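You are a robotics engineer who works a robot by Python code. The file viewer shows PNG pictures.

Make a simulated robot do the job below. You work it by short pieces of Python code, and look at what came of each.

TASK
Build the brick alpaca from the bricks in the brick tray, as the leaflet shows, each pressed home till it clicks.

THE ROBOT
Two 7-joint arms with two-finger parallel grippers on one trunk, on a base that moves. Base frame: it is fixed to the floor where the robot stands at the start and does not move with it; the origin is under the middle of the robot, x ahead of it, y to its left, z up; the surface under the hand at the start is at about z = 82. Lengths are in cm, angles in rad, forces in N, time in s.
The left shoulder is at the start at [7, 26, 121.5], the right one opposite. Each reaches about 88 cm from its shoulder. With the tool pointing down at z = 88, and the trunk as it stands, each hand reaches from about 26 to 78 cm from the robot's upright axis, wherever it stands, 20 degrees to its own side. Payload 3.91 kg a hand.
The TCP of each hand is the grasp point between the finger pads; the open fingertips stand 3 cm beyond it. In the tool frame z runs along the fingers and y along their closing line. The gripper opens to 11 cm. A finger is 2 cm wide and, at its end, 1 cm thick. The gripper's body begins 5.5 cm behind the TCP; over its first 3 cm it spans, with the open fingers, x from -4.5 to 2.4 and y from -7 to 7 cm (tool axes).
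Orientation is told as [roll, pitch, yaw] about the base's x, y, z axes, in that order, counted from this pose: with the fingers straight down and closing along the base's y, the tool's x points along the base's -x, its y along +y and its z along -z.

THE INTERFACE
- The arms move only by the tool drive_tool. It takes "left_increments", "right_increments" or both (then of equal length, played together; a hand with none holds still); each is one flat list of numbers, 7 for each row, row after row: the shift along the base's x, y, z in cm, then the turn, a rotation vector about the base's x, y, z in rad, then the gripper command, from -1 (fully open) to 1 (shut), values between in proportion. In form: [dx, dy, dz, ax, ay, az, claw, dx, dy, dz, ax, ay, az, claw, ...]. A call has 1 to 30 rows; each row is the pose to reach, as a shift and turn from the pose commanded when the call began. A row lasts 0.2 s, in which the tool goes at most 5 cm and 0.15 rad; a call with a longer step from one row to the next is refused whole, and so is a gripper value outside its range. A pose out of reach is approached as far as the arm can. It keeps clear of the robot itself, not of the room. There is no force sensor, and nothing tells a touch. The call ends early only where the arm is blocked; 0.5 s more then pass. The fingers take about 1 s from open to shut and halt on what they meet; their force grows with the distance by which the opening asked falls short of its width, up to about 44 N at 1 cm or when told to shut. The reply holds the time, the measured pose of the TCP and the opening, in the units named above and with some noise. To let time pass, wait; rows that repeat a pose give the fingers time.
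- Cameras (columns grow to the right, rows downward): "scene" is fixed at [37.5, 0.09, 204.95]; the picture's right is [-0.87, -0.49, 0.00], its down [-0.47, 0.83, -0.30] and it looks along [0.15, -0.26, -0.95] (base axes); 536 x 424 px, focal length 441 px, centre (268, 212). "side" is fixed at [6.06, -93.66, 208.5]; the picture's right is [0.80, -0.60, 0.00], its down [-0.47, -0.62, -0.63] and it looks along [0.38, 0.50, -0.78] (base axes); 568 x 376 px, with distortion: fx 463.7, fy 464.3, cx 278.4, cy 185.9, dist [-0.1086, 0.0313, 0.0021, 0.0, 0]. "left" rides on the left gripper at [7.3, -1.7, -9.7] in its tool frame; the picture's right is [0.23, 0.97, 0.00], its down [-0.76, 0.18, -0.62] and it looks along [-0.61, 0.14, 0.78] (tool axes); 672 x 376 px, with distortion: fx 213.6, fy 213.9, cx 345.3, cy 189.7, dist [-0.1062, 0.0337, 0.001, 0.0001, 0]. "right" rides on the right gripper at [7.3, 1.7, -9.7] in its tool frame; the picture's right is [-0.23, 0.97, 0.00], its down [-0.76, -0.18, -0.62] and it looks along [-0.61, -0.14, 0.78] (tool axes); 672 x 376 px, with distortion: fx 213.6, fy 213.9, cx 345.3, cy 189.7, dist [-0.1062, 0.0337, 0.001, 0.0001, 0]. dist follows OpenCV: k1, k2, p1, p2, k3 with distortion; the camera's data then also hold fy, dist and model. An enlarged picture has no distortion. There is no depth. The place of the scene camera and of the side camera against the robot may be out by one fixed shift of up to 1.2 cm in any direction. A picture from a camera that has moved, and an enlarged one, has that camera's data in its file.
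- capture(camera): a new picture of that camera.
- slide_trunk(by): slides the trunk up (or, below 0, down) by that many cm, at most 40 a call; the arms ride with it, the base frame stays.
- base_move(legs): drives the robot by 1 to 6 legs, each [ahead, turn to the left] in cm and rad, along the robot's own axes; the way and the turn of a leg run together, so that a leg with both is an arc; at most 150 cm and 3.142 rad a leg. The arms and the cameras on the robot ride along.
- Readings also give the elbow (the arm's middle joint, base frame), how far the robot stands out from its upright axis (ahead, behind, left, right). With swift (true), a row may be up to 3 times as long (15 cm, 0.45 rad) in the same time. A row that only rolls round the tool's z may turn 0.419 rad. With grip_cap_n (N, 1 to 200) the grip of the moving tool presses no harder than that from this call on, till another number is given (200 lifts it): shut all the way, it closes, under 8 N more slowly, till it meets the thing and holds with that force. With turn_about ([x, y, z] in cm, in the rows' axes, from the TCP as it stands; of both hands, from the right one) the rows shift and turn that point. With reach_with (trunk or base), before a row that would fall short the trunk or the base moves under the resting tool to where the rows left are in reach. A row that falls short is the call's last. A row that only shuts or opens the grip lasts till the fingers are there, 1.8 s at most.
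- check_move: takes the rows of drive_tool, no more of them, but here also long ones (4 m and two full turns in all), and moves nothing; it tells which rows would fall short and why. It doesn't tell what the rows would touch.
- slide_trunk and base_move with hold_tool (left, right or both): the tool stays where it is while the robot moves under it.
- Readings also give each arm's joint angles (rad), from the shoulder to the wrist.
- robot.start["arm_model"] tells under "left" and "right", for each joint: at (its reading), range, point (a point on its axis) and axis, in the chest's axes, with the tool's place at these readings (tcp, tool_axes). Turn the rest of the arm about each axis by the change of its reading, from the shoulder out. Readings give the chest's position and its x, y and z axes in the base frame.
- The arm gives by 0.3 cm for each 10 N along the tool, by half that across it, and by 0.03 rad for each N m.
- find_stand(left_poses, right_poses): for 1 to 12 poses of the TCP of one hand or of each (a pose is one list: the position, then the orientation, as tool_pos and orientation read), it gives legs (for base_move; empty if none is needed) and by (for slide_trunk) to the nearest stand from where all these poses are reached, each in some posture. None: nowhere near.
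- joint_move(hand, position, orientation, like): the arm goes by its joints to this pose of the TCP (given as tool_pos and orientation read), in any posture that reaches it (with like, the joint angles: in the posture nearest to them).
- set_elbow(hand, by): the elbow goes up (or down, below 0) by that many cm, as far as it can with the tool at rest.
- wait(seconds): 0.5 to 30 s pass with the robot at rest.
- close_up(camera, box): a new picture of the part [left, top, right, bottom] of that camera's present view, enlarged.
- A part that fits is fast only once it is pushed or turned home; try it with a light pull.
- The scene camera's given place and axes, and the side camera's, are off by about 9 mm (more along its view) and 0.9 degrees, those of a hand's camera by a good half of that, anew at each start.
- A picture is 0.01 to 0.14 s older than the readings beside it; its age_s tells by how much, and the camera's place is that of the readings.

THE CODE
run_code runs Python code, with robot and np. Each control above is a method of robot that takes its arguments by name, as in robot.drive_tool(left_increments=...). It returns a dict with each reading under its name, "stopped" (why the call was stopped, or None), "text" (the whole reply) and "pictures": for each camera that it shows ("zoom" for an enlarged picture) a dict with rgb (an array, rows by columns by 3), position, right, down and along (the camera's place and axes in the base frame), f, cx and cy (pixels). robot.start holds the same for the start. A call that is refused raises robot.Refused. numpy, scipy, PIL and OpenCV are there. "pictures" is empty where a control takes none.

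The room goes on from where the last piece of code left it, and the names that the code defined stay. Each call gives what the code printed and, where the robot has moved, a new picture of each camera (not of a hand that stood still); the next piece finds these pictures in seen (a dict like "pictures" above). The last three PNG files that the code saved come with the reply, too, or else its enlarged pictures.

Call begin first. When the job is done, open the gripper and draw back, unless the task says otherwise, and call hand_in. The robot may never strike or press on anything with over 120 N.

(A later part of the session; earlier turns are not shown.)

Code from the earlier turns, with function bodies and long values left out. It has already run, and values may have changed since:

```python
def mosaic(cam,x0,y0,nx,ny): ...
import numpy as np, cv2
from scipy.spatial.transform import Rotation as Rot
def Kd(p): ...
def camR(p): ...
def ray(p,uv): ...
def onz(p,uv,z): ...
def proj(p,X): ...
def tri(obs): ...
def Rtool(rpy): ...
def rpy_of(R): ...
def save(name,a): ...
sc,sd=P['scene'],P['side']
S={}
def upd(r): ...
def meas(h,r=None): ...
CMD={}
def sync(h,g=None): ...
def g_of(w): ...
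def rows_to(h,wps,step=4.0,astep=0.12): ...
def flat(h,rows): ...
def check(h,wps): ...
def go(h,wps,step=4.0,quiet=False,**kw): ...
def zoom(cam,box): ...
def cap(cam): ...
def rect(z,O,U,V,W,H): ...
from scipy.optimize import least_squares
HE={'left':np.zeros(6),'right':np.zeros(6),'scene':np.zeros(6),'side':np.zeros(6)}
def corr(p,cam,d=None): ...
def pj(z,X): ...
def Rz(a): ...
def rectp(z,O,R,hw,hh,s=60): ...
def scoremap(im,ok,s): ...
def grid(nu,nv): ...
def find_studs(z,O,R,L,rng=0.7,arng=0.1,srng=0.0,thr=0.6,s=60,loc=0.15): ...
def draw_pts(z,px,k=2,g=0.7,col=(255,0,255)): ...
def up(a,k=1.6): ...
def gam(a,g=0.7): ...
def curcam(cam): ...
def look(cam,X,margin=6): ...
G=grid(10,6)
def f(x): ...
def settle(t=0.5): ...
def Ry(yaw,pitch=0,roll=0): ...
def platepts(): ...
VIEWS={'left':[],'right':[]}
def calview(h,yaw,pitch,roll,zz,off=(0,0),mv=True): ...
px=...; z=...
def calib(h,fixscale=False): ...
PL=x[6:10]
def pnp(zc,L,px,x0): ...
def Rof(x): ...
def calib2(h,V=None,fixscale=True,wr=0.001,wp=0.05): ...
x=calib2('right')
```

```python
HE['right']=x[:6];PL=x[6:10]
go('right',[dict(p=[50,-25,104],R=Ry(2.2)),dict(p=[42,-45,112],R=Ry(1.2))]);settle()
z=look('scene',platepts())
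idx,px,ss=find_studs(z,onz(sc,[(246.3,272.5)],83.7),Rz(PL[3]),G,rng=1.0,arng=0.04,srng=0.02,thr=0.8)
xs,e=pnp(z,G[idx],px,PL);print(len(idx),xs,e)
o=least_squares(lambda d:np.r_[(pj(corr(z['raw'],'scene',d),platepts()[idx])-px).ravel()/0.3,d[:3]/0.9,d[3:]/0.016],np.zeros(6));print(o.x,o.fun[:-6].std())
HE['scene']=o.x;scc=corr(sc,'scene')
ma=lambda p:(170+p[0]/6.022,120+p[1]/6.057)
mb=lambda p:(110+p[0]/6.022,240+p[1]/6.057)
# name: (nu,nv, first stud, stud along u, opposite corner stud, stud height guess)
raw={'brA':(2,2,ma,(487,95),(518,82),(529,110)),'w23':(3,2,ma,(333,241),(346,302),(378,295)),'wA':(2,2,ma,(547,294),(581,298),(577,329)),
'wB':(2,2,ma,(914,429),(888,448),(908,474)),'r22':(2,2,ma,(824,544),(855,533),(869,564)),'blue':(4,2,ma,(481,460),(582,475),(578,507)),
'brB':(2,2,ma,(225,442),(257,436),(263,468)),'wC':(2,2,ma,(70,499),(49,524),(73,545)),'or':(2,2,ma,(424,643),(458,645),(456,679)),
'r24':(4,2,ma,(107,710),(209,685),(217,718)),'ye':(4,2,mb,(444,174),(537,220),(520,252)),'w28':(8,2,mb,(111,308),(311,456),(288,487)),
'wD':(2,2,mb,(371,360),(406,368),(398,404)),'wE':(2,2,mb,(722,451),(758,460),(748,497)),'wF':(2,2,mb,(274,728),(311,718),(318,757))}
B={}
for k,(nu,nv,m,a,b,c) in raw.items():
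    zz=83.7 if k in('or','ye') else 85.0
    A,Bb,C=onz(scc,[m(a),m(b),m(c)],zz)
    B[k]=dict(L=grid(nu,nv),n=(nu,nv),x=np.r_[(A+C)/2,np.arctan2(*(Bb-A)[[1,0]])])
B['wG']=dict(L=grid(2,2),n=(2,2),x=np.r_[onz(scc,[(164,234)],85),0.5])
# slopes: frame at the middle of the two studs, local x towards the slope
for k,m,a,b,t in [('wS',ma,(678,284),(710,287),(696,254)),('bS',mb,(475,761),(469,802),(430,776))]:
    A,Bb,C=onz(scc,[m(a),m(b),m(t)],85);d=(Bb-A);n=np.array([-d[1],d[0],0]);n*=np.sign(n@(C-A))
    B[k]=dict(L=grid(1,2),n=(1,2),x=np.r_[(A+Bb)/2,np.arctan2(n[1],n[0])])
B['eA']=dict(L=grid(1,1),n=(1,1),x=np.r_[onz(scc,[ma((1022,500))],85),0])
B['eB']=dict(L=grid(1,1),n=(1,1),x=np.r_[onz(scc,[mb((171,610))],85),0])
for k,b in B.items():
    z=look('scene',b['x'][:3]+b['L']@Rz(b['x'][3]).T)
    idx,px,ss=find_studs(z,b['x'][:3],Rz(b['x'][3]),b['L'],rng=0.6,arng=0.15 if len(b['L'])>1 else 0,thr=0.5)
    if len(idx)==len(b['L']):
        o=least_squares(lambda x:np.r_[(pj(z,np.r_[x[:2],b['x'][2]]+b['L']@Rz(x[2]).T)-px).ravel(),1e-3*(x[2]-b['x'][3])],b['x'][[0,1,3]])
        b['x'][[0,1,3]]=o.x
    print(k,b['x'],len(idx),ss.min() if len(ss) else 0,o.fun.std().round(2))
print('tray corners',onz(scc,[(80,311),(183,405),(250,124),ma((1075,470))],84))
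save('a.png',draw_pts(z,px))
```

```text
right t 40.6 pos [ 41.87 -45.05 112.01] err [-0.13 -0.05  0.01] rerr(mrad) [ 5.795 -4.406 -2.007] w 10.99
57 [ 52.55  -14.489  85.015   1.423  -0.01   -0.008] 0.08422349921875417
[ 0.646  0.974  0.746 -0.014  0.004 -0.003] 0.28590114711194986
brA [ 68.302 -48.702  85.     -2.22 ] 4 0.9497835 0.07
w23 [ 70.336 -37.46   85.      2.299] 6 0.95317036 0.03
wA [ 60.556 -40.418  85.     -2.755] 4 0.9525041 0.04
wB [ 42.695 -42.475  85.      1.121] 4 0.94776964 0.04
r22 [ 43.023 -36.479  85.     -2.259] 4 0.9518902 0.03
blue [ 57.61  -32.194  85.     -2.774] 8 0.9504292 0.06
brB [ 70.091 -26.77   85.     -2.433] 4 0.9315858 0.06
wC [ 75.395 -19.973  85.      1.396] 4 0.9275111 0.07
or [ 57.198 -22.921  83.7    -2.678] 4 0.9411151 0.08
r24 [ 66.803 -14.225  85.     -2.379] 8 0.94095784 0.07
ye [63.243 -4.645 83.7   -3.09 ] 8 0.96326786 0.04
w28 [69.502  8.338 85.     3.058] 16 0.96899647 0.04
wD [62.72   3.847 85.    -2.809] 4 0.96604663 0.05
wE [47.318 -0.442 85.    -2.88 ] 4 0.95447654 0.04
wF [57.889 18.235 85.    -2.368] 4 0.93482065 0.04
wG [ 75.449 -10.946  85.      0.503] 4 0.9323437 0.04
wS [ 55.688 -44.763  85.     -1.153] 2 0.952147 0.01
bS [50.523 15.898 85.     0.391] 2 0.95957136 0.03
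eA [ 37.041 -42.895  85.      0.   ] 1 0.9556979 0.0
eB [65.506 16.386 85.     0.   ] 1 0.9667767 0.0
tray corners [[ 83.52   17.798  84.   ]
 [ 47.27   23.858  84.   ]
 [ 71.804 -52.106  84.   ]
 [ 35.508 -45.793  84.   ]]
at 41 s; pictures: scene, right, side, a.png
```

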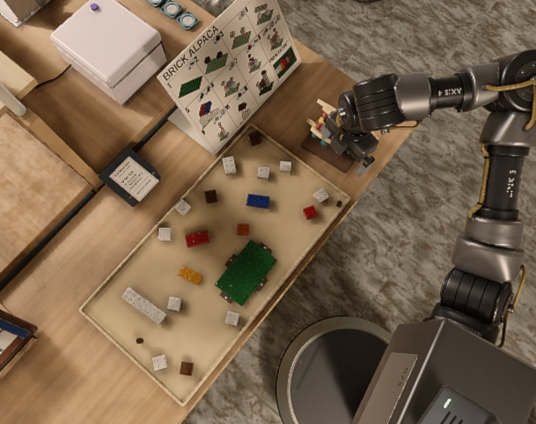

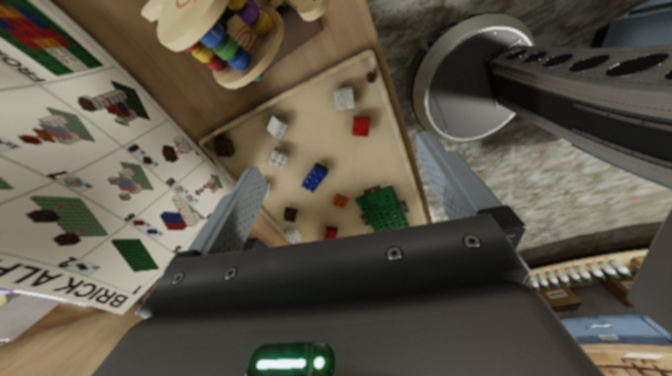

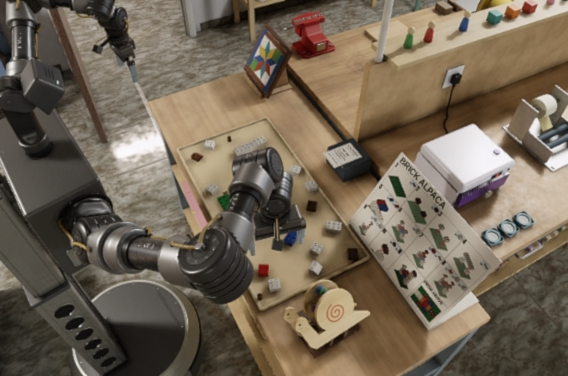

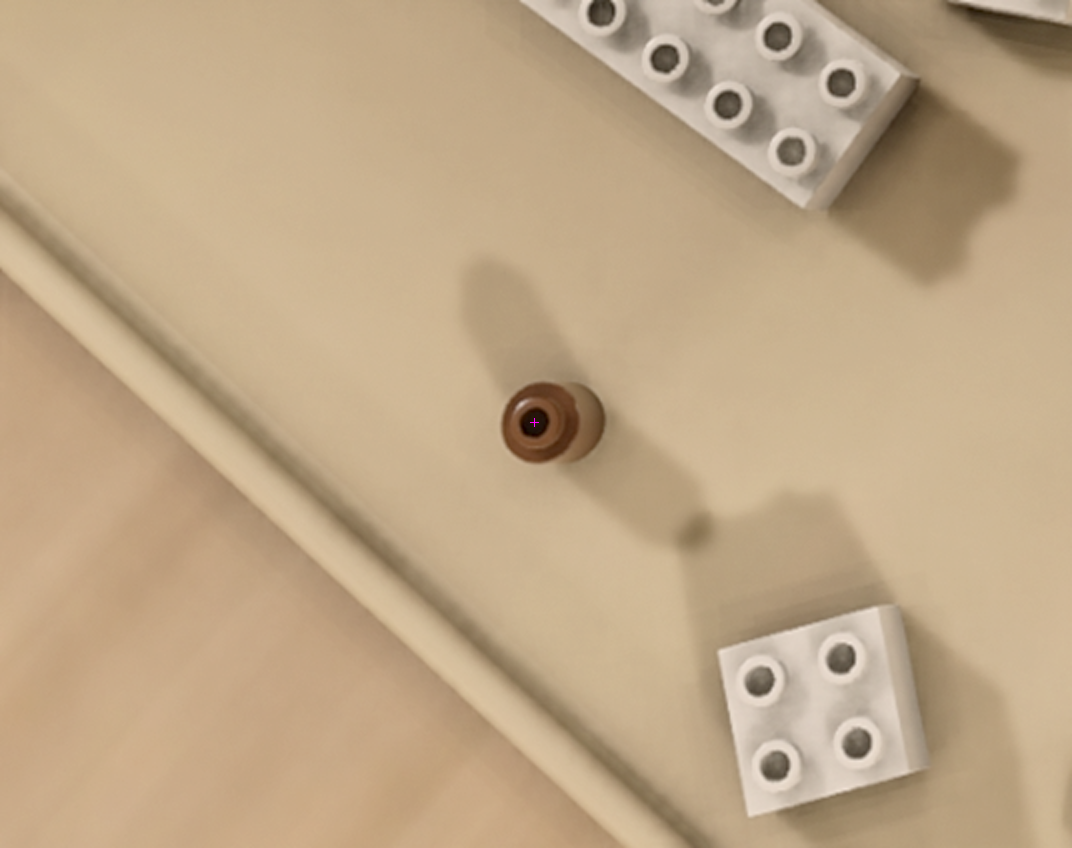

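```python
wps=[dict(p=[48,20,108],R=Ry(-1.0)),dict(p=[50.4,-12.9,98],R=Ry(-1.717))]
print(check('left',wps))
r=go('left',wps);print(r['text'])
```

```text
left hand would fall short: row 3, 4, 5, 6 (row 3: joint 2, 5 at its end (1 is at the shoulder); short by 2.7 cm and 0.105 rad; another posture of the arm reaches the last pose; with reach_with the robot looks for a place from which the rows are in reach)
left t 43.4 pos [ 47.33  22.41 108.57] err [-3.07 35.31 10.57] rerr(mrad) [  0.451   2.256 825.001] w 10.98
t: 43.4
left_tool_pos: [47.33, 22.41, 108.57]
left_orientation: [-0.002, 0.001, -0.892]
left_width: 10.98
left_joint angles: [-1.096, 2.566, 1.36, 1.998, -1.456, 0.386, 2.08]
left_elbow: [36.73, 44.25, 136.3]
left hand out of reach, approached as far as the arm can: row 9 (row 9: joint 2, 5 at its end (1 is at the shoulder); short by 2.6 cm and 0.105 rad)
right_tool_pos: [41.89, -44.98, 112.14]
right_orientation: [-0.003, -0.004, 1.201]
right_width: 10.99
right_joint angles: [2.58, 1.005, -2.382, 2.011, -1.456, 0.471, 1.192]
right_elbow: [20.87, -56.76, 139.23]
left joints allow a turn about the tool's z of: [5.061, -0.873]
trunk travel left (down, up): [-72.5, 21.5]
robot x, y, heading: [-0.07, 0.11, 0.002]
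stands out: [53.5, 28.4, 51.0, 65.1]
chest position: [-0.02, -0.0, 121.45]
chest axes: [[1.0, 0.0001, 0.0007], [-0.0001, 1.0, 0.0003], [-0.0007, -0.0003, 1.0]]
at 43 s; pictures: scene, left, side
```

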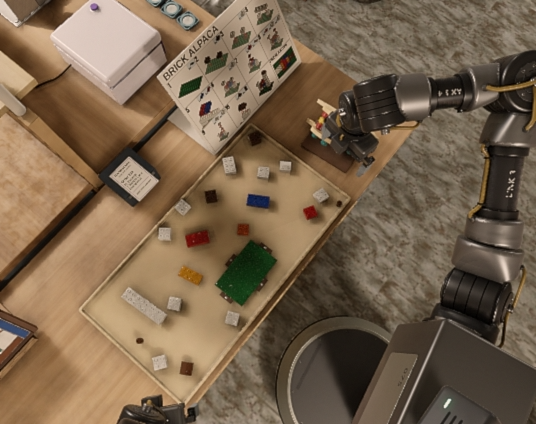

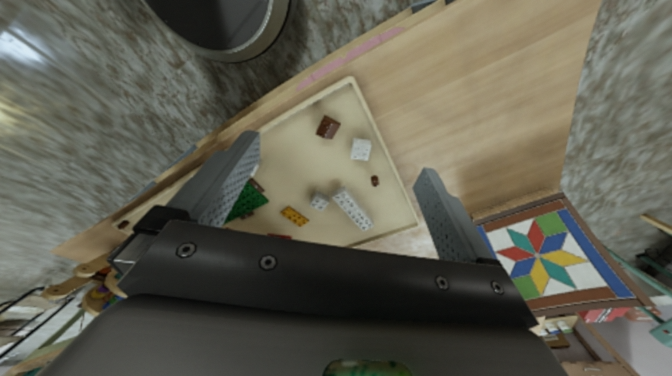

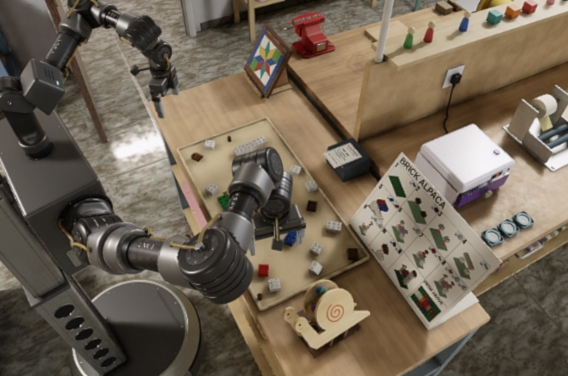

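```python
src=r'''
AM=robot.start['arm_model']
def fk(h,q,chest=None):
    m=AM[h];T=np.eye(4);pts=[]
    for i in range(7):
        a=np.array(m['axis'][i]);p=np.array(m['point'][i]);R=Rot.from_rotvec(a/np.linalg.norm(a)*(q[i]-m['at'][i])).as_matrix()
        pts.append(T[:3,:3]@p+T[:3,3])
        A=np.eye(4);A[:3,:3]=R;A[:3,3]=p-R@p;T=T@A
    c=np.array(S['r']['chest position']) if chest is None else chest
    return T[:3,:3]@np.array(m['tcp'])+T[:3,3]+c,T[:3,:3]@np.array(m['tool_axes']).T,np.array(pts)+c
def ik(h,p,R,q0,wc=0.05):
    rg=np.array(AM[h]['range']);mid=rg.mean(1);hr=(rg[:,1]-rg[:,0])/2
    def f(q):
        a,b,_=fk(h,q);return np.r_[a-p,30*Rot.from_matrix(b@R.T).as_rotvec(),wc*((q-mid)/hr)**3]
    o=least_squares(f,np.clip(q0,rg[:,0]+1e-3,rg[:,1]-1e-3),bounds=(rg[:,0],rg[:,1]),max_nfev=60)
    return o.x,np.linalg.norm(o.fun[:6]),np.minimum(o.x-rg[:,0],rg[:,1]-o.x).min()
def go(h,wps,step=4.0,quiet=False,chk=True,**kw):
    if isinstance(wps,dict): wps=[wps]
    rows=rows_to(h,wps,step)
    while rows:
        ch,rows=rows[:30],rows[30:]
        if chk:
            t=robot.check_move(**{h+'_increments':flat(h,ch)})['text']
            if 'every row is in reach' not in t: raise RuntimeError('not moved: '+t)
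        r=upd(robot.drive_tool(**{h+'_increments':flat(h,ch)},**kw))
        CMD[h]=dict(p=ch[-1][0],R=ch[-1][1],g=ch[-1][2])
        if r['stopped'] or 'out of reach' in r['text']:
            print('STOPPED',r['stopped'],'\n',r['text']); sync(h); raise RuntimeError('stopped')
    p,R=meas(h)
    if not quiet: print(h,'t',r['t'],'pos',p,'err',p-CMD[h]['p'],'rerr(mrad)',(Rot.from_matrix(R@CMD[h]['R'].T).as_rotvec()*1000).round(0),'w',r[h+'_width'])
    return r
'''
open('h4.py','w').write(src); exec(src)
sync('left')
print(fk('left',S['r']['left_joint angles'])[0],fk('right',S['r']['right_joint angles'])[0])
rng=np.random.default_rng(0);rg=np.array(AM['left']['range'])
for tp,ty in [([50.4,-12.9,90],-1.717),([50.4,-12.9,105],-1.717),([50,20,110],-1.717)]:
    print(tp);sol=[]
    for i in range(14):
        q,e,m=ik('left',np.array(tp),Ry(ty),rng.uniform(rg[:,0],rg[:,1]))
        if e<0.1 and not any(np.abs(q-s).max()<0.3 for s in sol): sol.append(q);print(q,round(m,2),fk('left',q)[2][3])
```

```text
[ 47.406  22.477 108.635] [ 41.907 -44.949 112.206]
[50.4, -12.9, 90]
[50.4, -12.9, 105]
[ 1.947 -0.401 -1.853  1.029 -1.378  0.518  1.285] 0.0 [ 38.581   8.476 133.052]
[50, 20, 110]
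[ 2.258  0.418 -2.133  1.896 -1.135  0.509  1.266] 0.33 [ 35.549  38.984 142.815]
at 43 s; pictures: none, as the robot has not moved
```

```python
go('left',[dict(p=[42,40,112],R=Ry(-0.3))])
q0=np.array([1.9,0.25,-2.15,1.82,-1.02,0.2,1.67])
def reach(stand,p,yaw=None):
    x,y,th,dz=stand
    pl=Rz(-th)@(np.array(p)-[x,y,dz])
    az=np.arctan2(pl[1]+26,pl[0]-7)
    q,e,m=ik('right',pl,Ry(az+1.4),q0)
    return q,e,m
tg={k:np.r_[b['x'][:2],86] for k,b in B.items()};tg['plate']=np.array([50.4,-12.9,87]);tg['top']=np.array([50.4,-12.9,106])
for st in [(0,0,0,0),(7,0,0.0,0),(7,0,0.25,0),(7,0,0.45,0),(7,0,0.35,-8)]:
    out=[]
    for k,p in tg.items():
        q,e,m=reach(st,p);out.append(f"{k}:{'X' if e>0.1 else ''}{m:.2f}")
    print(st,' '.join(out))
z=zoom('side',[0,0,284,188]);save('a.png',gam(z['rgb']))
z=zoom('side',[60,150,344,376]);save('b.png',gam(z['rgb']))
```

```text
left t 44.9 pos [ 42.02  40.15 111.96] err [ 0.02  0.15 -0.04] rerr(mrad) [-9. -5. -2.] w 10.98
(0, 0, 0, 0) brA:X0.00 w23:X0.00 wA:0.32 wB:0.27 r22:0.30 blue:0.34 brB:0.07 wC:X0.00 or:0.35 r24:0.33 ye:0.25 w28:X0.00 wD:X0.00 wE:0.35 wF:X0.00 wG:X0.00 wS:0.31 bS:X0.00 eA:0.24 eB:X0.00 plate:0.38 top:0.37
(7, 0, 0.0, 0) brA:0.30 w23:0.31 wA:0.32 wB:0.24 r22:0.24 blue:0.33 brB:0.33 wC:0.29 or:0.36 r24:0.35 ye:0.35 w28:X0.00 wD:0.18 wE:0.34 wF:X0.00 wG:0.02 wS:0.29 bS:X0.00 eA:0.16 eB:X0.00 plate:0.38 top:0.39
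(7, 0, 0.25, 0) brA:0.26 w23:0.29 wA:0.24 wB:0.19 r22:0.08 blue:0.26 brB:0.32 wC:0.32 or:0.31 r24:0.35 ye:0.37 w28:0.32 wD:0.37 wE:0.38 wF:0.17 wG:0.33 wS:0.20 bS:0.23 eA:0.07 eB:0.13 plate:0.26 top:0.13
(7, 0, 0.45, 0) brA:0.21 w23:0.22 wA:0.26 wB:0.17 r22:0.04 blue:0.18 brB:0.26 wC:0.30 or:0.23 r24:0.31 ye:0.34 w28:0.35 wD:0.36 wE:0.22 wF:0.36 wG:0.32 wS:0.40 bS:0.38 eA:0.09 eB:0.35 plate:0.09 top:X0.00
(7, 0, 0.35, -8) brA:0.06 w23:0.16 wA:0.00 wB:0.05 r22:X0.00 blue:0.08 brB:0.23 wC:0.27 or:0.21 r24:0.29 ye:0.34 w28:0.34 wD:0.37 wE:0.20 wF:0.32 wG:0.30 wS:0.18 bS:0.35 eA:X0.00 eB:0.34 plate:0.06 top:0.11
at 45 s; pictures: scene, left, side, a.png, b.png
```

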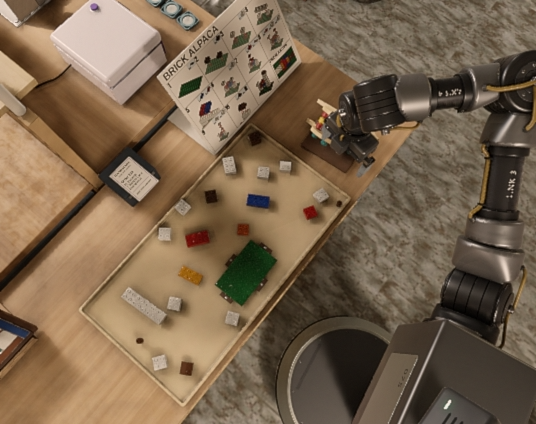

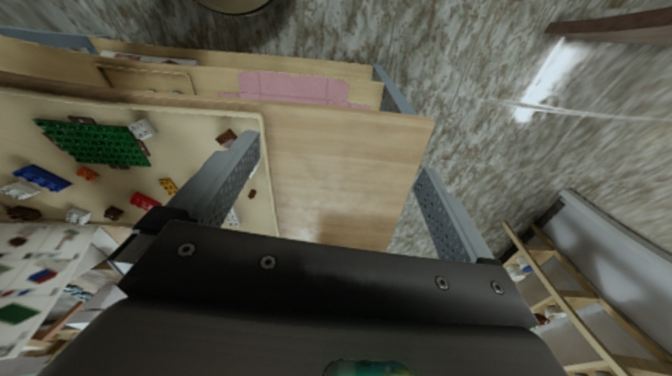

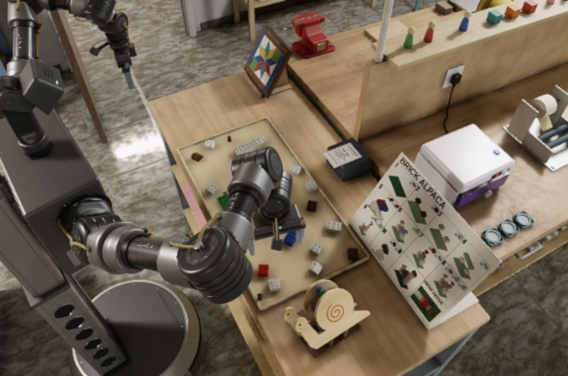

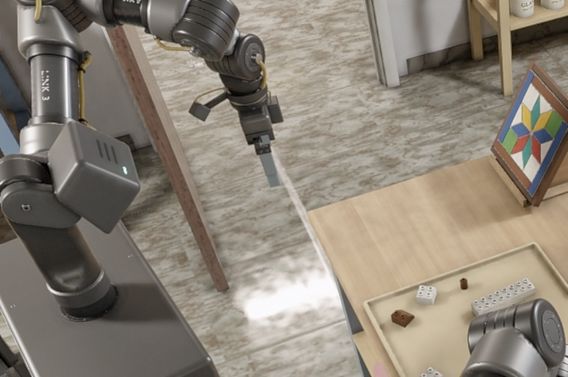

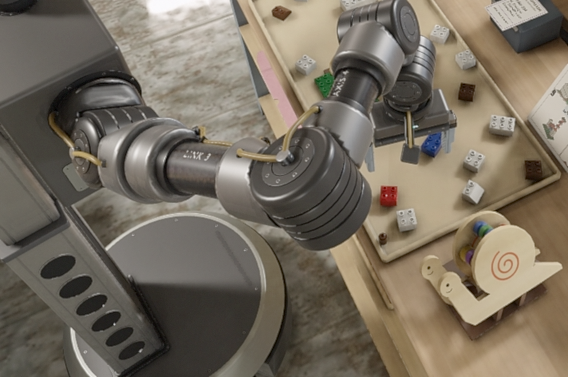

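```python
lp=seen['left']
print('easel foot',onz(sd,[(110,145)],0),onz(lp,[(549,29)],0))
print('easel upper',tri([(sd,(60,20)),(lp,(672,30))]))
print('table edge',onz(scc,[(190,410),(300,270),(415,122)],82))
print('table edge L',onz(lp,[(432,119),(270,103)],82))
for zz in [10,25,35]: print(zz,'base rim',onz(scc,[(276,372),(292,335),(330,316)],zz))
print('leg foot',onz(lp,[(373,65)],0),onz(lp,[(373,65)],20))
print('shelf corner',tri([(lp,(382,83)),(sd,(177,168))]))
```

```text
easel foot [ 42.454 131.016   0.   ] [ 40.289 136.851  -0.   ]
easel upper (array([ 25.851,   0.515, 156.798]), [4.973948445296257, 4.973948445296256])
table edge [[ 45.263  24.368  82.   ]
 [ 37.789 -20.932  82.   ]
 [ 28.589 -78.582  82.   ]]
table edge L [[50.055 55.962 82.   ]
 [44.966 25.745 82.   ]]
10 base rim [[ 27.087   8.772  10.   ]
 [ 28.364  -7.47   10.   ]
 [ 17.9   -22.388  10.   ]]
25 base rim [[ 27.822   8.124  25.   ]
 [ 29.     -6.862  25.   ]
 [ 19.346 -20.626  25.   ]]
35 base rim [[ 28.312   7.692  35.   ]
 [ 29.424  -6.457  35.   ]
 [ 20.309 -19.452  35.   ]]
leg foot [51.799 52.713  0.   ] [48.949 50.738 20.   ]
shelf corner (array([53.398, 51.633, 41.566]), [1.5207298752902139, 1.5207298752902136])
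at 45 s; pictures: none, as the robot has not moved
```

```python
r=upd(robot.base_move(legs=[[7,0],[0,0.25]]));print(r['text'])
r=settle(1.0)
for h in ['left','right']:
    sync(h);print(CMD[h]['p'],rpy_of(CMD[h]['R']))
```

```text
t: 47.2
left_tool_pos: [37.7, 49.28, 111.97]
left_orientation: [0.0, -0.005, -0.048]
left_width: 10.98
left_joint angles: [-0.562, 2.243, 0.733, 2.107, -1.304, 0.496, 2.293]
left_elbow: [15.21, 58.06, 141.49]
right_tool_pos: [58.66, -32.93, 112.04]
right_orientation: [-0.001, -0.003, 1.455]
right_width: 10.99
right_joint angles: [2.576, 1.007, -2.382, 2.016, -1.454, 0.468, 1.196]
right_elbow: [41.1, -49.89, 138.86]
trunk travel left (down, up): [-72.5, 21.5]
robot x, y, heading: [7.18, 0.07, 0.253]
stands out: [48.7, 28.4, 62.6, 65.0]
chest position: [6.97, 0.01, 121.57]
chest axes: [[0.9685, 0.2491, 0.0006], [-0.2491, 0.9685, -0.0009], [-0.0008, 0.0007, 1.0]]
[ 37.82  49.28 111.98] [-0.    -0.005 -0.048]
[ 58.74 -33.03 112.13] [ 0.    -0.003  1.455]
at 48 s; pictures: scene, right, left, side
```

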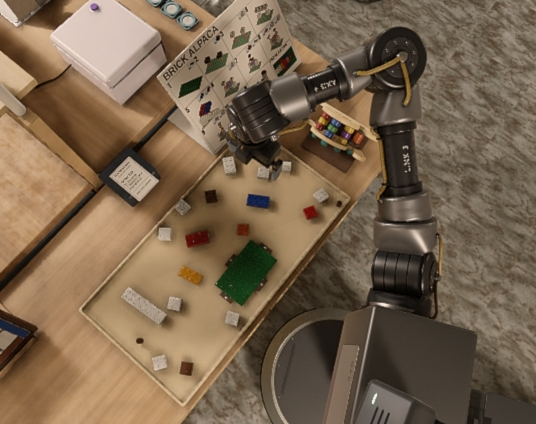

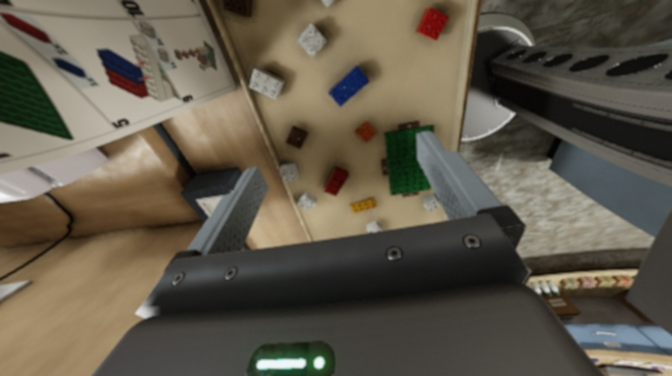

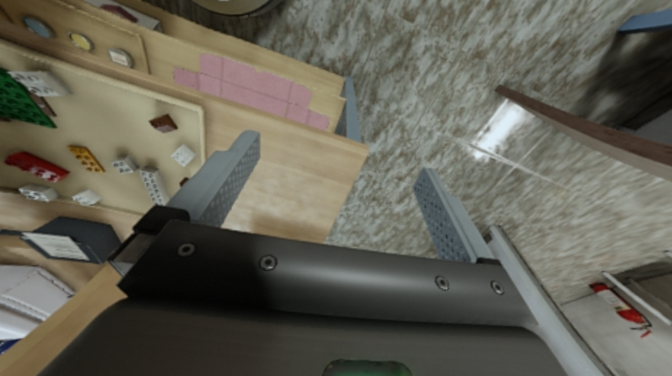

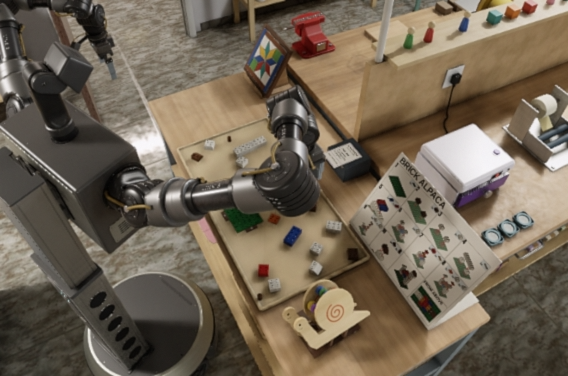

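```python
H='right'
go(H,[dict(p=[52,-18,104],R=Ry(1.424)),dict(p=[50.4,-12.9,94])]);settle(1)
z=look(H,platepts())
idx,px,ss=find_studs(z,PL[:3],Rz(PL[3]),G,rng=1.0,arng=0.03,srng=0.02,thr=0.85)
xx,e=pnp(z,G[idx],px,PL);print(len(idx),xx,e,S['r']['right_joint angles'])
FP=[]
def toolpts(X,h=H):
    p,R=meas(h);return p+np.array(X,float)@R.T
for w in [8,4,0]:
    go(H,dict(g=g_of(w),hold=1),quiet=True);settle(0.5)
    ww=S['r']['right_width']
    z=look(H,toolpts([[sx,sy*(ww/2+1),zz] for sx in(-1,1) for sy in (-1,1) for zz in (1,3.2)]))
    FP.append((z,ww,meas(H)));print(ww)
    pts=pj(z,toolpts([[sx,sy*(ww/2),3] for sx in(-1,1) for sy in (-1,1)]))
    save(f'f{w}.png',draw_pts(z,pts))
```

```text
right t 51.0 pos [ 50.54 -12.81  93.83] err [ 0.14  0.09 -0.17] rerr(mrad) [-1. -2.  0.] w 10.99
60 [ 50.401 -12.967  83.727   1.423   0.003  -0.   ] 0.09859094455796251 [1.95, 0.545, -2.189, 2.342, -1.058, -0.04, 2.084]
7.98
3.97
0.0
at 57 s; pictures: scene, right, side, f8.png, f4.png, f0.png
```

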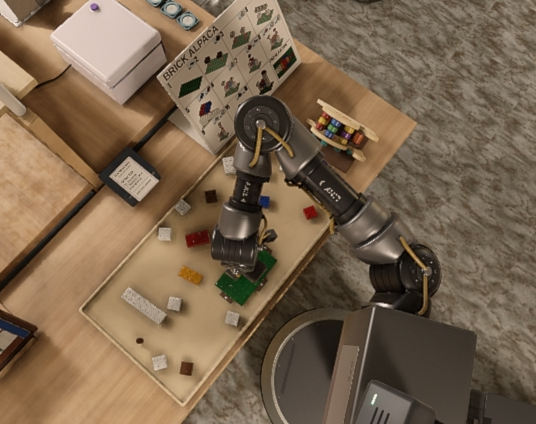

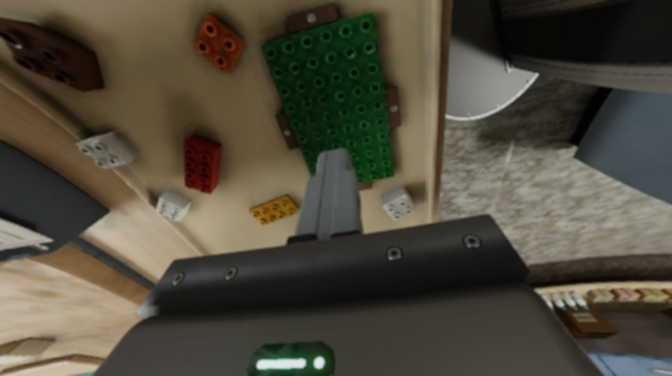

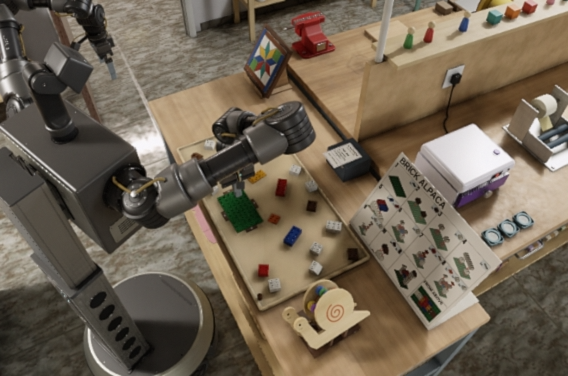

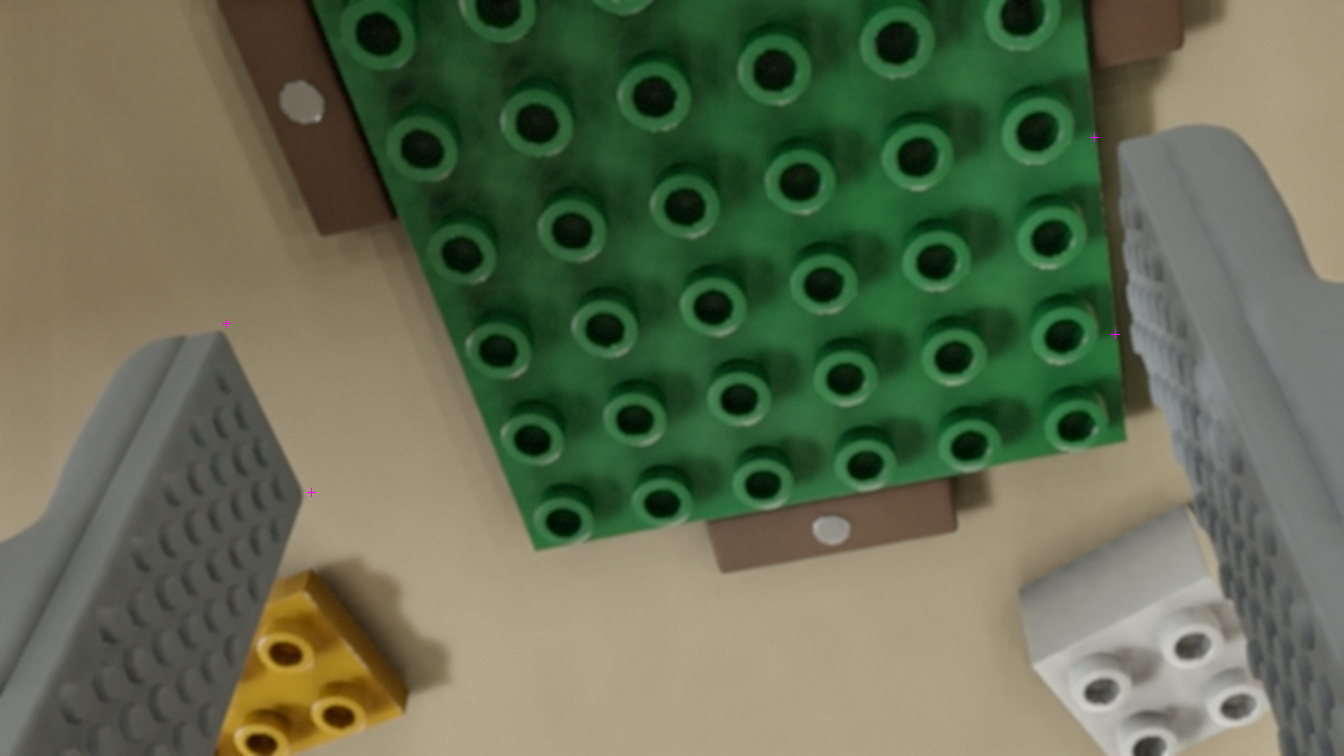

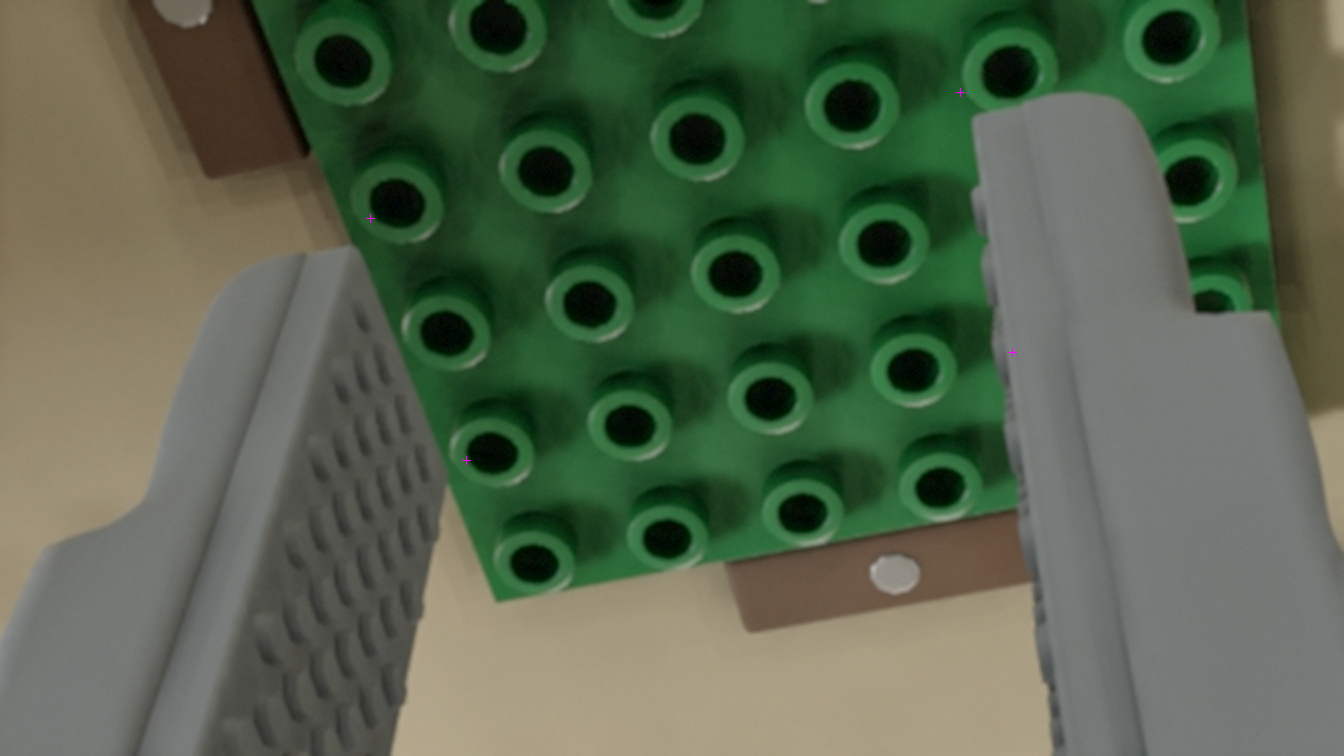

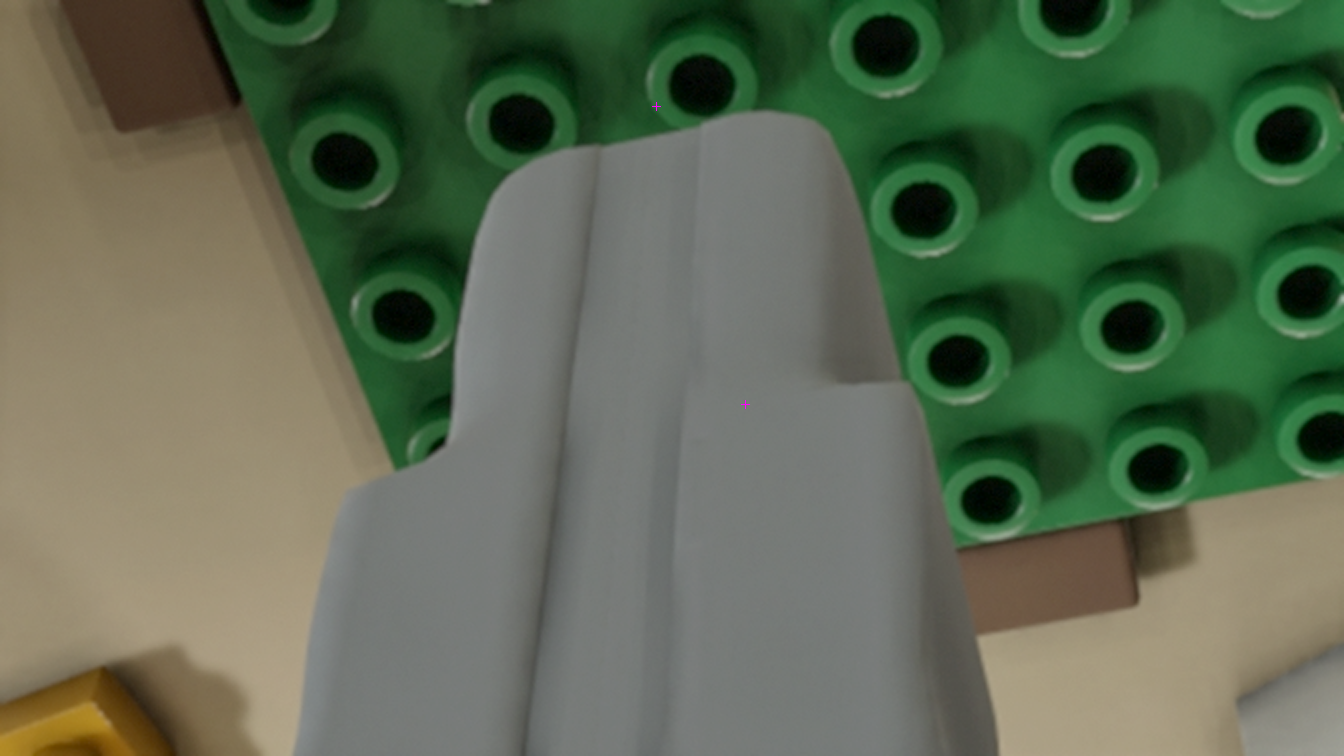

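```python
def intool(z,m):
    p,R=m;q=dict(z);q['position']=R.T@(z['position']-p)
    for k in ['right','down','along']: q[k]=R.T@z[k]
    return q
def ftri(obs,sg):
    o=[]
    for (z,ww,m),uv in zip(FP,obs):
        q=intool(z,m);q['position']=q['position']-np.array([0,sg*ww/2,0]);o.append((q,(np.array(uv)+.5)/2-.5))
    return tri(o)
print(intool(*FP[0][::2])['position'])
print('L seam',ftri([(187,337),(305,254),(600,146)],-1))
print('R seam',ftri([(1168,133),(1026,105),(703,125)],1))
print('L near',ftri([(222,332),(355,245)],-1))
print('R near',ftri([(1121,144),(974,117)],1))
print('L far',ftri([(303,491),(447,480)],-1))
def gridz(z,X,L,n=6):
    pass
for k in ['or','ye','r24','wE']:
    b=B[k];z=look(H,b['x'][:3]+b['L']@Rz(b['x'][3]).T,12)
    idx,px,ss=find_studs(z,b['x'][:3],Rz(b['x'][3]),b['L'],rng=1.0,arng=0.1,srng=0.03,thr=0.5)
    o=least_squares(lambda x:(pj(z,x[:3]+b['L'][idx]@Rz(x[3]).T)-px).ravel(),b['x']);print(k,o.x,b['x'],o.fun.std(),ss)
    if k in('or','wE'): save(k+'.png',draw_pts(z,px))
    b['z']=z;b['fit']=o.x
```

```text
[ 7.366  2.376 -9.993]
L seam (array([ 0.997, -0.347,  2.749]), [0.07245952203317443, 0.07643409087182204, 0.04856430186149686])
R seam (array([1.446, 0.403, 1.783]), [0.04619536741553246, 0.03599066619606805, 0.01908585308661676])
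L near (array([ 0.632, -0.333,  3.491]), [0.03679926056832708, 0.036799260568325554])
R near (array([1.368, 0.073, 1.943]), [0.035281445871207996, 0.03528144587120677])
L far (array([-1.394, -0.354,  3.532]), [0.0718419824369343, 0.07184198243693557])
or [ 57.339 -22.954  83.711  -2.681] [ 57.198 -22.921  83.7    -2.678] 0.07898386143151946 [0.936 0.925 0.936 0.938]
ye [63.401 -4.688 83.653 -3.091] [63.243 -4.645 83.7   -3.09 ] 0.06244254466484679 [0.946 0.938 0.938 0.948 0.946 0.943 0.944 0.947]
r24 [ 66.989 -14.269  84.936  -2.379] [ 66.803 -14.225  85.     -2.379] 0.1244000769270572 [0.891 0.887 0.907 0.912 0.942 0.923 0.945 0.938]
wE [47.505 -0.462 84.935 -2.882] [47.318 -0.442 85.    -2.88 ] 0.030707716213706996 [0.894 0.903 0.894 0.889]
at 57 s; pictures: or.png, wE.png
```

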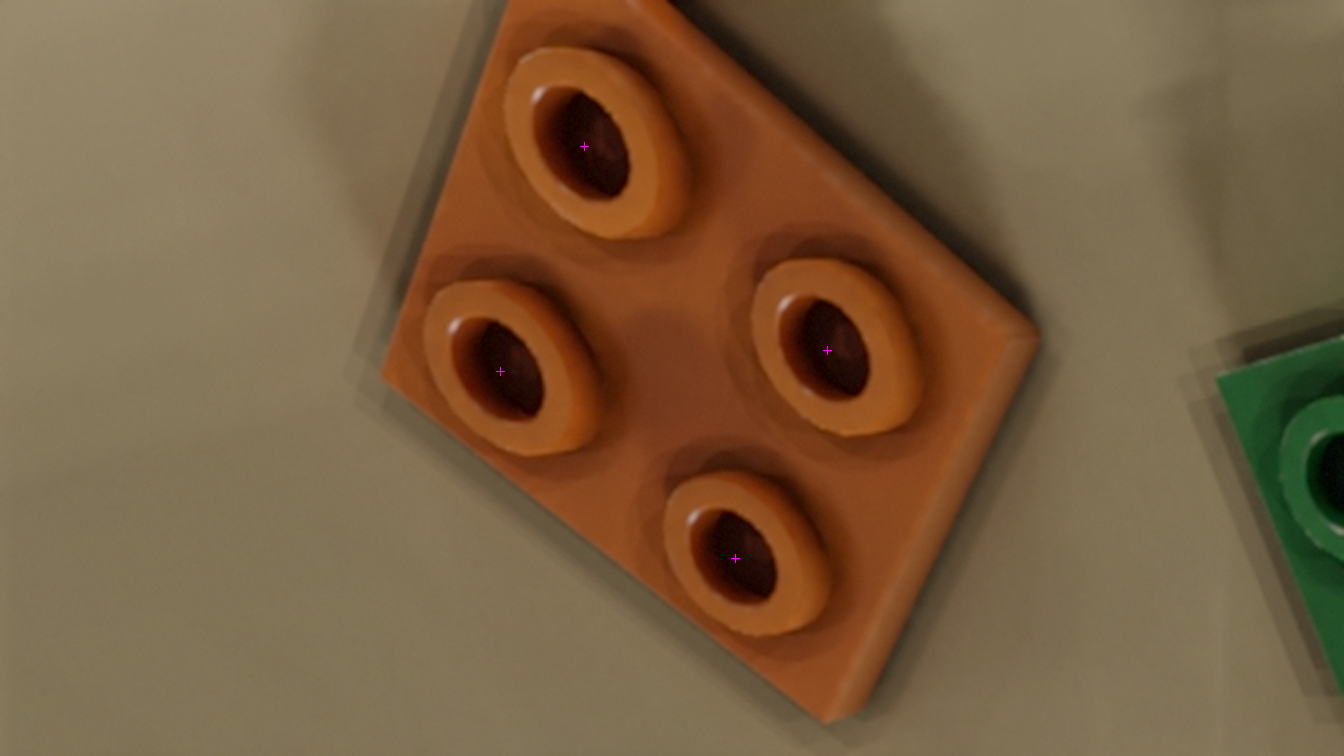

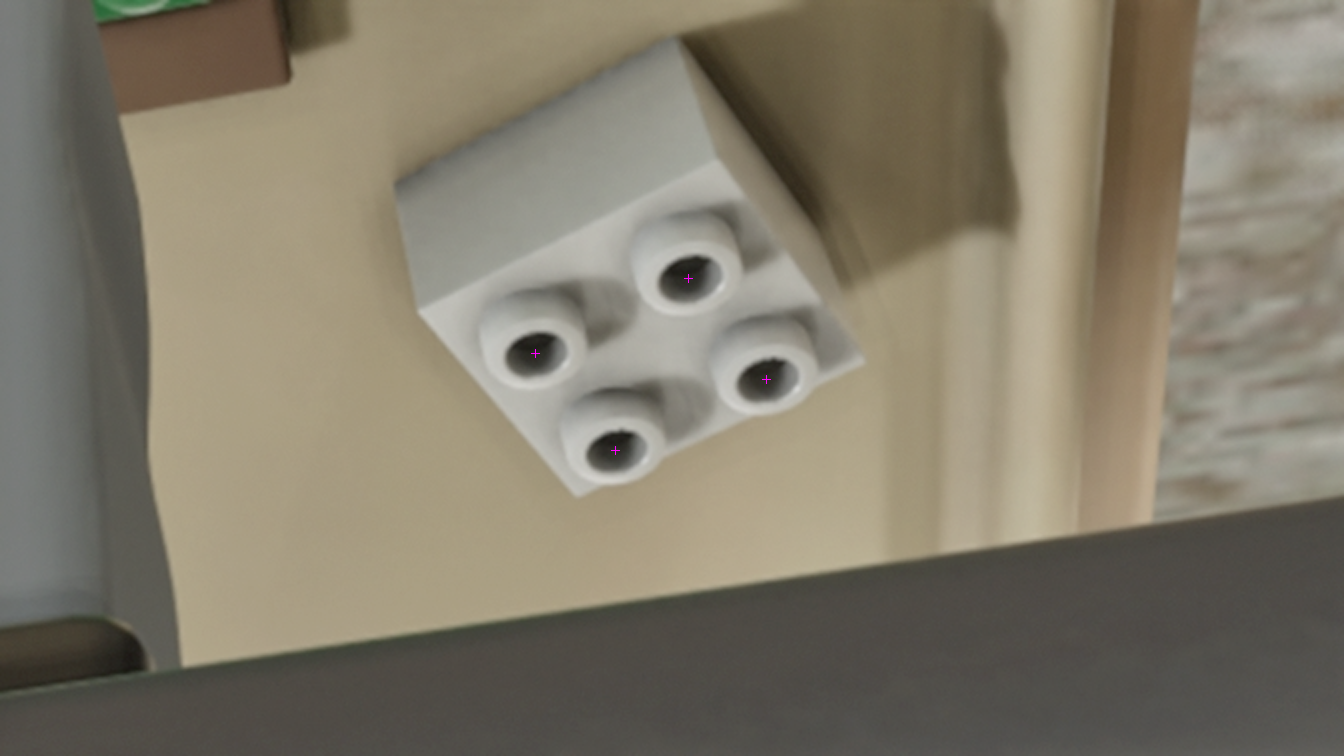

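```python
def onplane(z,uv,O,n):
    v=ray(z,uv);o=z['position'];return np.squeeze(o+v*((np.array(O)-o)@n/(v@n))[:,None])
for nm,obs,x0 in [('Lseam',[(187,337),(305,254),(600,146)],1),('Rseam',[(1168,133),(1026,105),(703,125)],1),('Lnear',[(222,332),(355,245)],1),('Rnear',[(1121,144),(974,117)],1),('Lfar',[(303,491),(447,480)],-1)]:
    for (z,ww,m),uv in zip(FP,obs):
        print(nm,ww,onplane(intool(z,m),(np.array(uv)+.5)/2-.5,[x0,0,0],np.array([1.,0,0])))
b=B['wE'];z=b['z'];x=b['fit']
def corner(z,x,uv):
    best=None
    for sx in(-1,1):
        for sy in(-1,1):
            o=least_squares(lambda a:pj(z,x[:3]+Rz(x[3])@np.array([sx*a[0],sy*a[0],-a[1]]))-((np.array(uv)+.5)/2-.5),[1.6,1])
            if abs(o.x[0]-1.6)<0.15: print(uv,sx,sy,o.x)
for uv in [(395,185),(419,313),(717,159),(680,38),(866,361),(577,497)]: corner(z,x,uv)
b=B['or']
for uv in [(1040,335),(828,722),(383,375),(865,705)]: corner(b['z'],b['fit'],uv)
```

```text
Lseam 7.98 [ 1.    -4.349  2.881]
Lseam 3.97 [ 1.    -2.387  2.683]
Lseam 0.0 [ 1.    -0.298  2.663]
Rseam 7.98 [1.    4.573 2.778]
Rseam 3.97 [1.    2.374 2.621]
Rseam 0.0 [1.    0.275 2.652]
Lnear 7.98 [ 1.    -3.989  2.832]
Lnear 3.97 [ 1.    -2.038  2.66 ]
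Rnear 7.98 [1.    4.177 2.76 ]
Rnear 3.97 [1.    2.045 2.608]
Lfar 7.98 [-1.    -4.085  3.05 ]
Lfar 3.97 [-1.    -2.098  2.788]
(395, 185) -1 1 [1.534 2.291]
(419, 313) -1 1 [1.552 0.39 ]
(717, 159) 1 1 [1.575 0.399]
(680, 38) 1 1 [1.642 2.108]
(866, 361) 1 -1 [1.586 0.426]
(577, 497) -1 -1 [1.532 0.365]
(1040, 335) 1 -1 [1.608 0.818]
(828, 722) -1 -1 [1.566 0.454]
(865, 705) -1 -1 [1.548 1.094]
at 57 s; pictures: none, as the robot has not moved
```

```python
src=r'''
H='right'
TIP=2.75; ZF=82.63; SH=0.40
_p0=robot.start['pictures'][H];_t0,_R0=meas(H,robot.start)
MOUNT_R=camR(_p0)@_R0; MOUNT_t=_R0.T@(np.array(_p0['position'])-_t0)
def toolof(z):
    raw=z['raw'];R=camR(raw).T@MOUNT_R
    return np.array(raw['position'])-R@MOUNT_t,R
def wrap(a,per=2*np.pi): return (a+per/2)%per-per/2
def yaw_of(R): return np.arctan2(-R[1,0],-R[0,0])
YAW=[1.424]
def height(k): return 0.64 if k in('or','ye') else 1.92
def bpts(k,x=None):
    x=B[k]['x'] if x is None else x
    return x[:3]+B[k]['L']@Rz(x[3]).T
def box_edges(k):
    nu,nv=B[k]['n'];h=height(k)
    x0,x1,y=-nu*.8,nu*.8,nv*.8
    if k in('wS','bS'): x1=2.4
    if k in('eA','eB'):
        a=np.linspace(0,2*np.pi,17);c=np.c_[.78*np.cos(a),.78*np.sin(a)]
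        return [np.c_[c,np.full(17,-SH)],np.c_[c,np.full(17,-SH-h)]]
    c=np.array([[x0,-y],[x1,-y],[x1,y],[x0,y],[x0,-y]])
    return [np.c_[c,np.full(5,-SH)],np.c_[c,np.full(5,-SH-h)]]
def overlay(z,lines,k=2,g=0.7,im=None,col=(255,0,255)):
    if im is None: im=up(gam(z['rgb'],g),k).copy()
    for l in lines:
        q=(pj(z,l)+.5)*k-.5
        cv2.polylines(im,[np.round(q*16).astype(np.int32)],False,col,1,cv2.LINE_AA,4)
    return im
def travel(p,yaw,zt,g=None,quiet=True):
    """up to zt, across (yaw unwrapped), down to p"""
    c=CMD[H];w=[];y0=YAW[0]
    p0=c['p'].copy();zt=max(zt,p[2])
    if p0[2]<zt-0.05: p0[2]=zt;w.append(dict(p=p0.copy(),step=3))
    p1=np.r_[p[:2],zt];n=int(np.ceil(abs(yaw-y0)/1.0))+1
    for i in range(1,n+1):
        d=dict(p=p0+(p1-p0)*i/n,R=Ry(y0+(yaw-y0)*i/n))
        if g is not None: d['g']=g
        w.append(d)
    w.append(dict(p=np.array(p,float),step=2.5))
    go(H,w,quiet=quiet);YAW[0]=yaw
def see_brick(k,rng=0.8,margin=14):
    b=B[k];z=look(H,bpts(k),margin)
    one=len(b['L'])==1
    idx,px,ss=find_studs(z,b['x'][:3],Rz(b['x'][3]),b['L'],rng=rng,arng=0 if one else 0.12,thr=0.5)
    z0=ZF+height(k)+SH
    o=least_squares(lambda x:np.r_[(pj(z,x[:3]+b['L'][idx]@Rz(x[3]).T)-px).ravel()/0.3,(x[2]-z0)/0.1,(x[3]-b['x'][3])/1],np.r_[b['x'][:2],z0,b['x'][3]])
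    print(k,'seen',o.x,'d',o.x-b['x'],'n',len(idx),'rms',(o.fun[:-2].std()*.3).round(2),'score',ss.min().round(2))
    assert len(idx)>=min(len(b['L']),3)
    b['x']=o.x
    return z
def finger_lines(p,R,w,zs=(0,)):
    out=[]
    for s in(-1,1):
        for dz in zs:
            t=1.05 if dz<1.5 else 1.5
            out.append(p+np.array([[-1,s*w/2,TIP-dz],[1,s*w/2,TIP-dz],[1,s*(w/2+t),TIP-dz],[-1,s*(w/2+t),TIP-dz],[-1,s*w/2,TIP-dz]])@R.T)
    return out
GP={}
def grasp_pose(k):
    b=B[k];gp=GP[k];x=b['x']
    yaw=gp['yaw']+wrap(x[3]-gp['yaw'],np.pi/2) if k not in('eA','eB') else gp['yaw']
    p=x[:3]+Rz(x[3])@np.r_[gp.get('off',(0,0)),0]
    p[2]=x[2]-SH-height(k)+gp['tip']+TIP
    return p,yaw
def hover(k,yaw,w,tip=0.75,off=(0,0),zt=96,dh=3.0):
    GP[k]=dict(yaw=yaw,w=w,tip=tip,off=off);B[k]['x'][2]=ZF+height(k)+SH
    p,y=grasp_pose(k)
    travel(p+[0,0,dh],y,zt,g=g_of(w));settle(0.7)
    z=see_brick(k,margin=30)
    p,y=grasp_pose(k);x=B[k]['x']
    im=overlay(z,[x[:3]+l@Rz(x[3]).T for l in box_edges(k)])
    im=overlay(z,finger_lines(p,Ry(y),w),im=im,col=(0,255,255))
    save('hover.png',im);print('joints',S['r']['right_joint angles'])
    return z
'''
open('h5.py','w').write(src); exec(src)
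print(MOUNT_t)
for k in B: B[k]['x'][:2]+=[0.15,-0.03]
z=hover('brB',0.709,4.8)
```

```text
[ 7.4    1.73  -9.664]
brB seen [ 70.18  -26.661  84.982  -2.432] d [-0.061  0.138  0.032  0.001] n 4 rms 0.04 score 0.95
joints [1.773, 0.785, -2.201, 1.527, -1.094, 0.159, 1.85]
at 61 s; pictures: scene, right, side, hover.png
```

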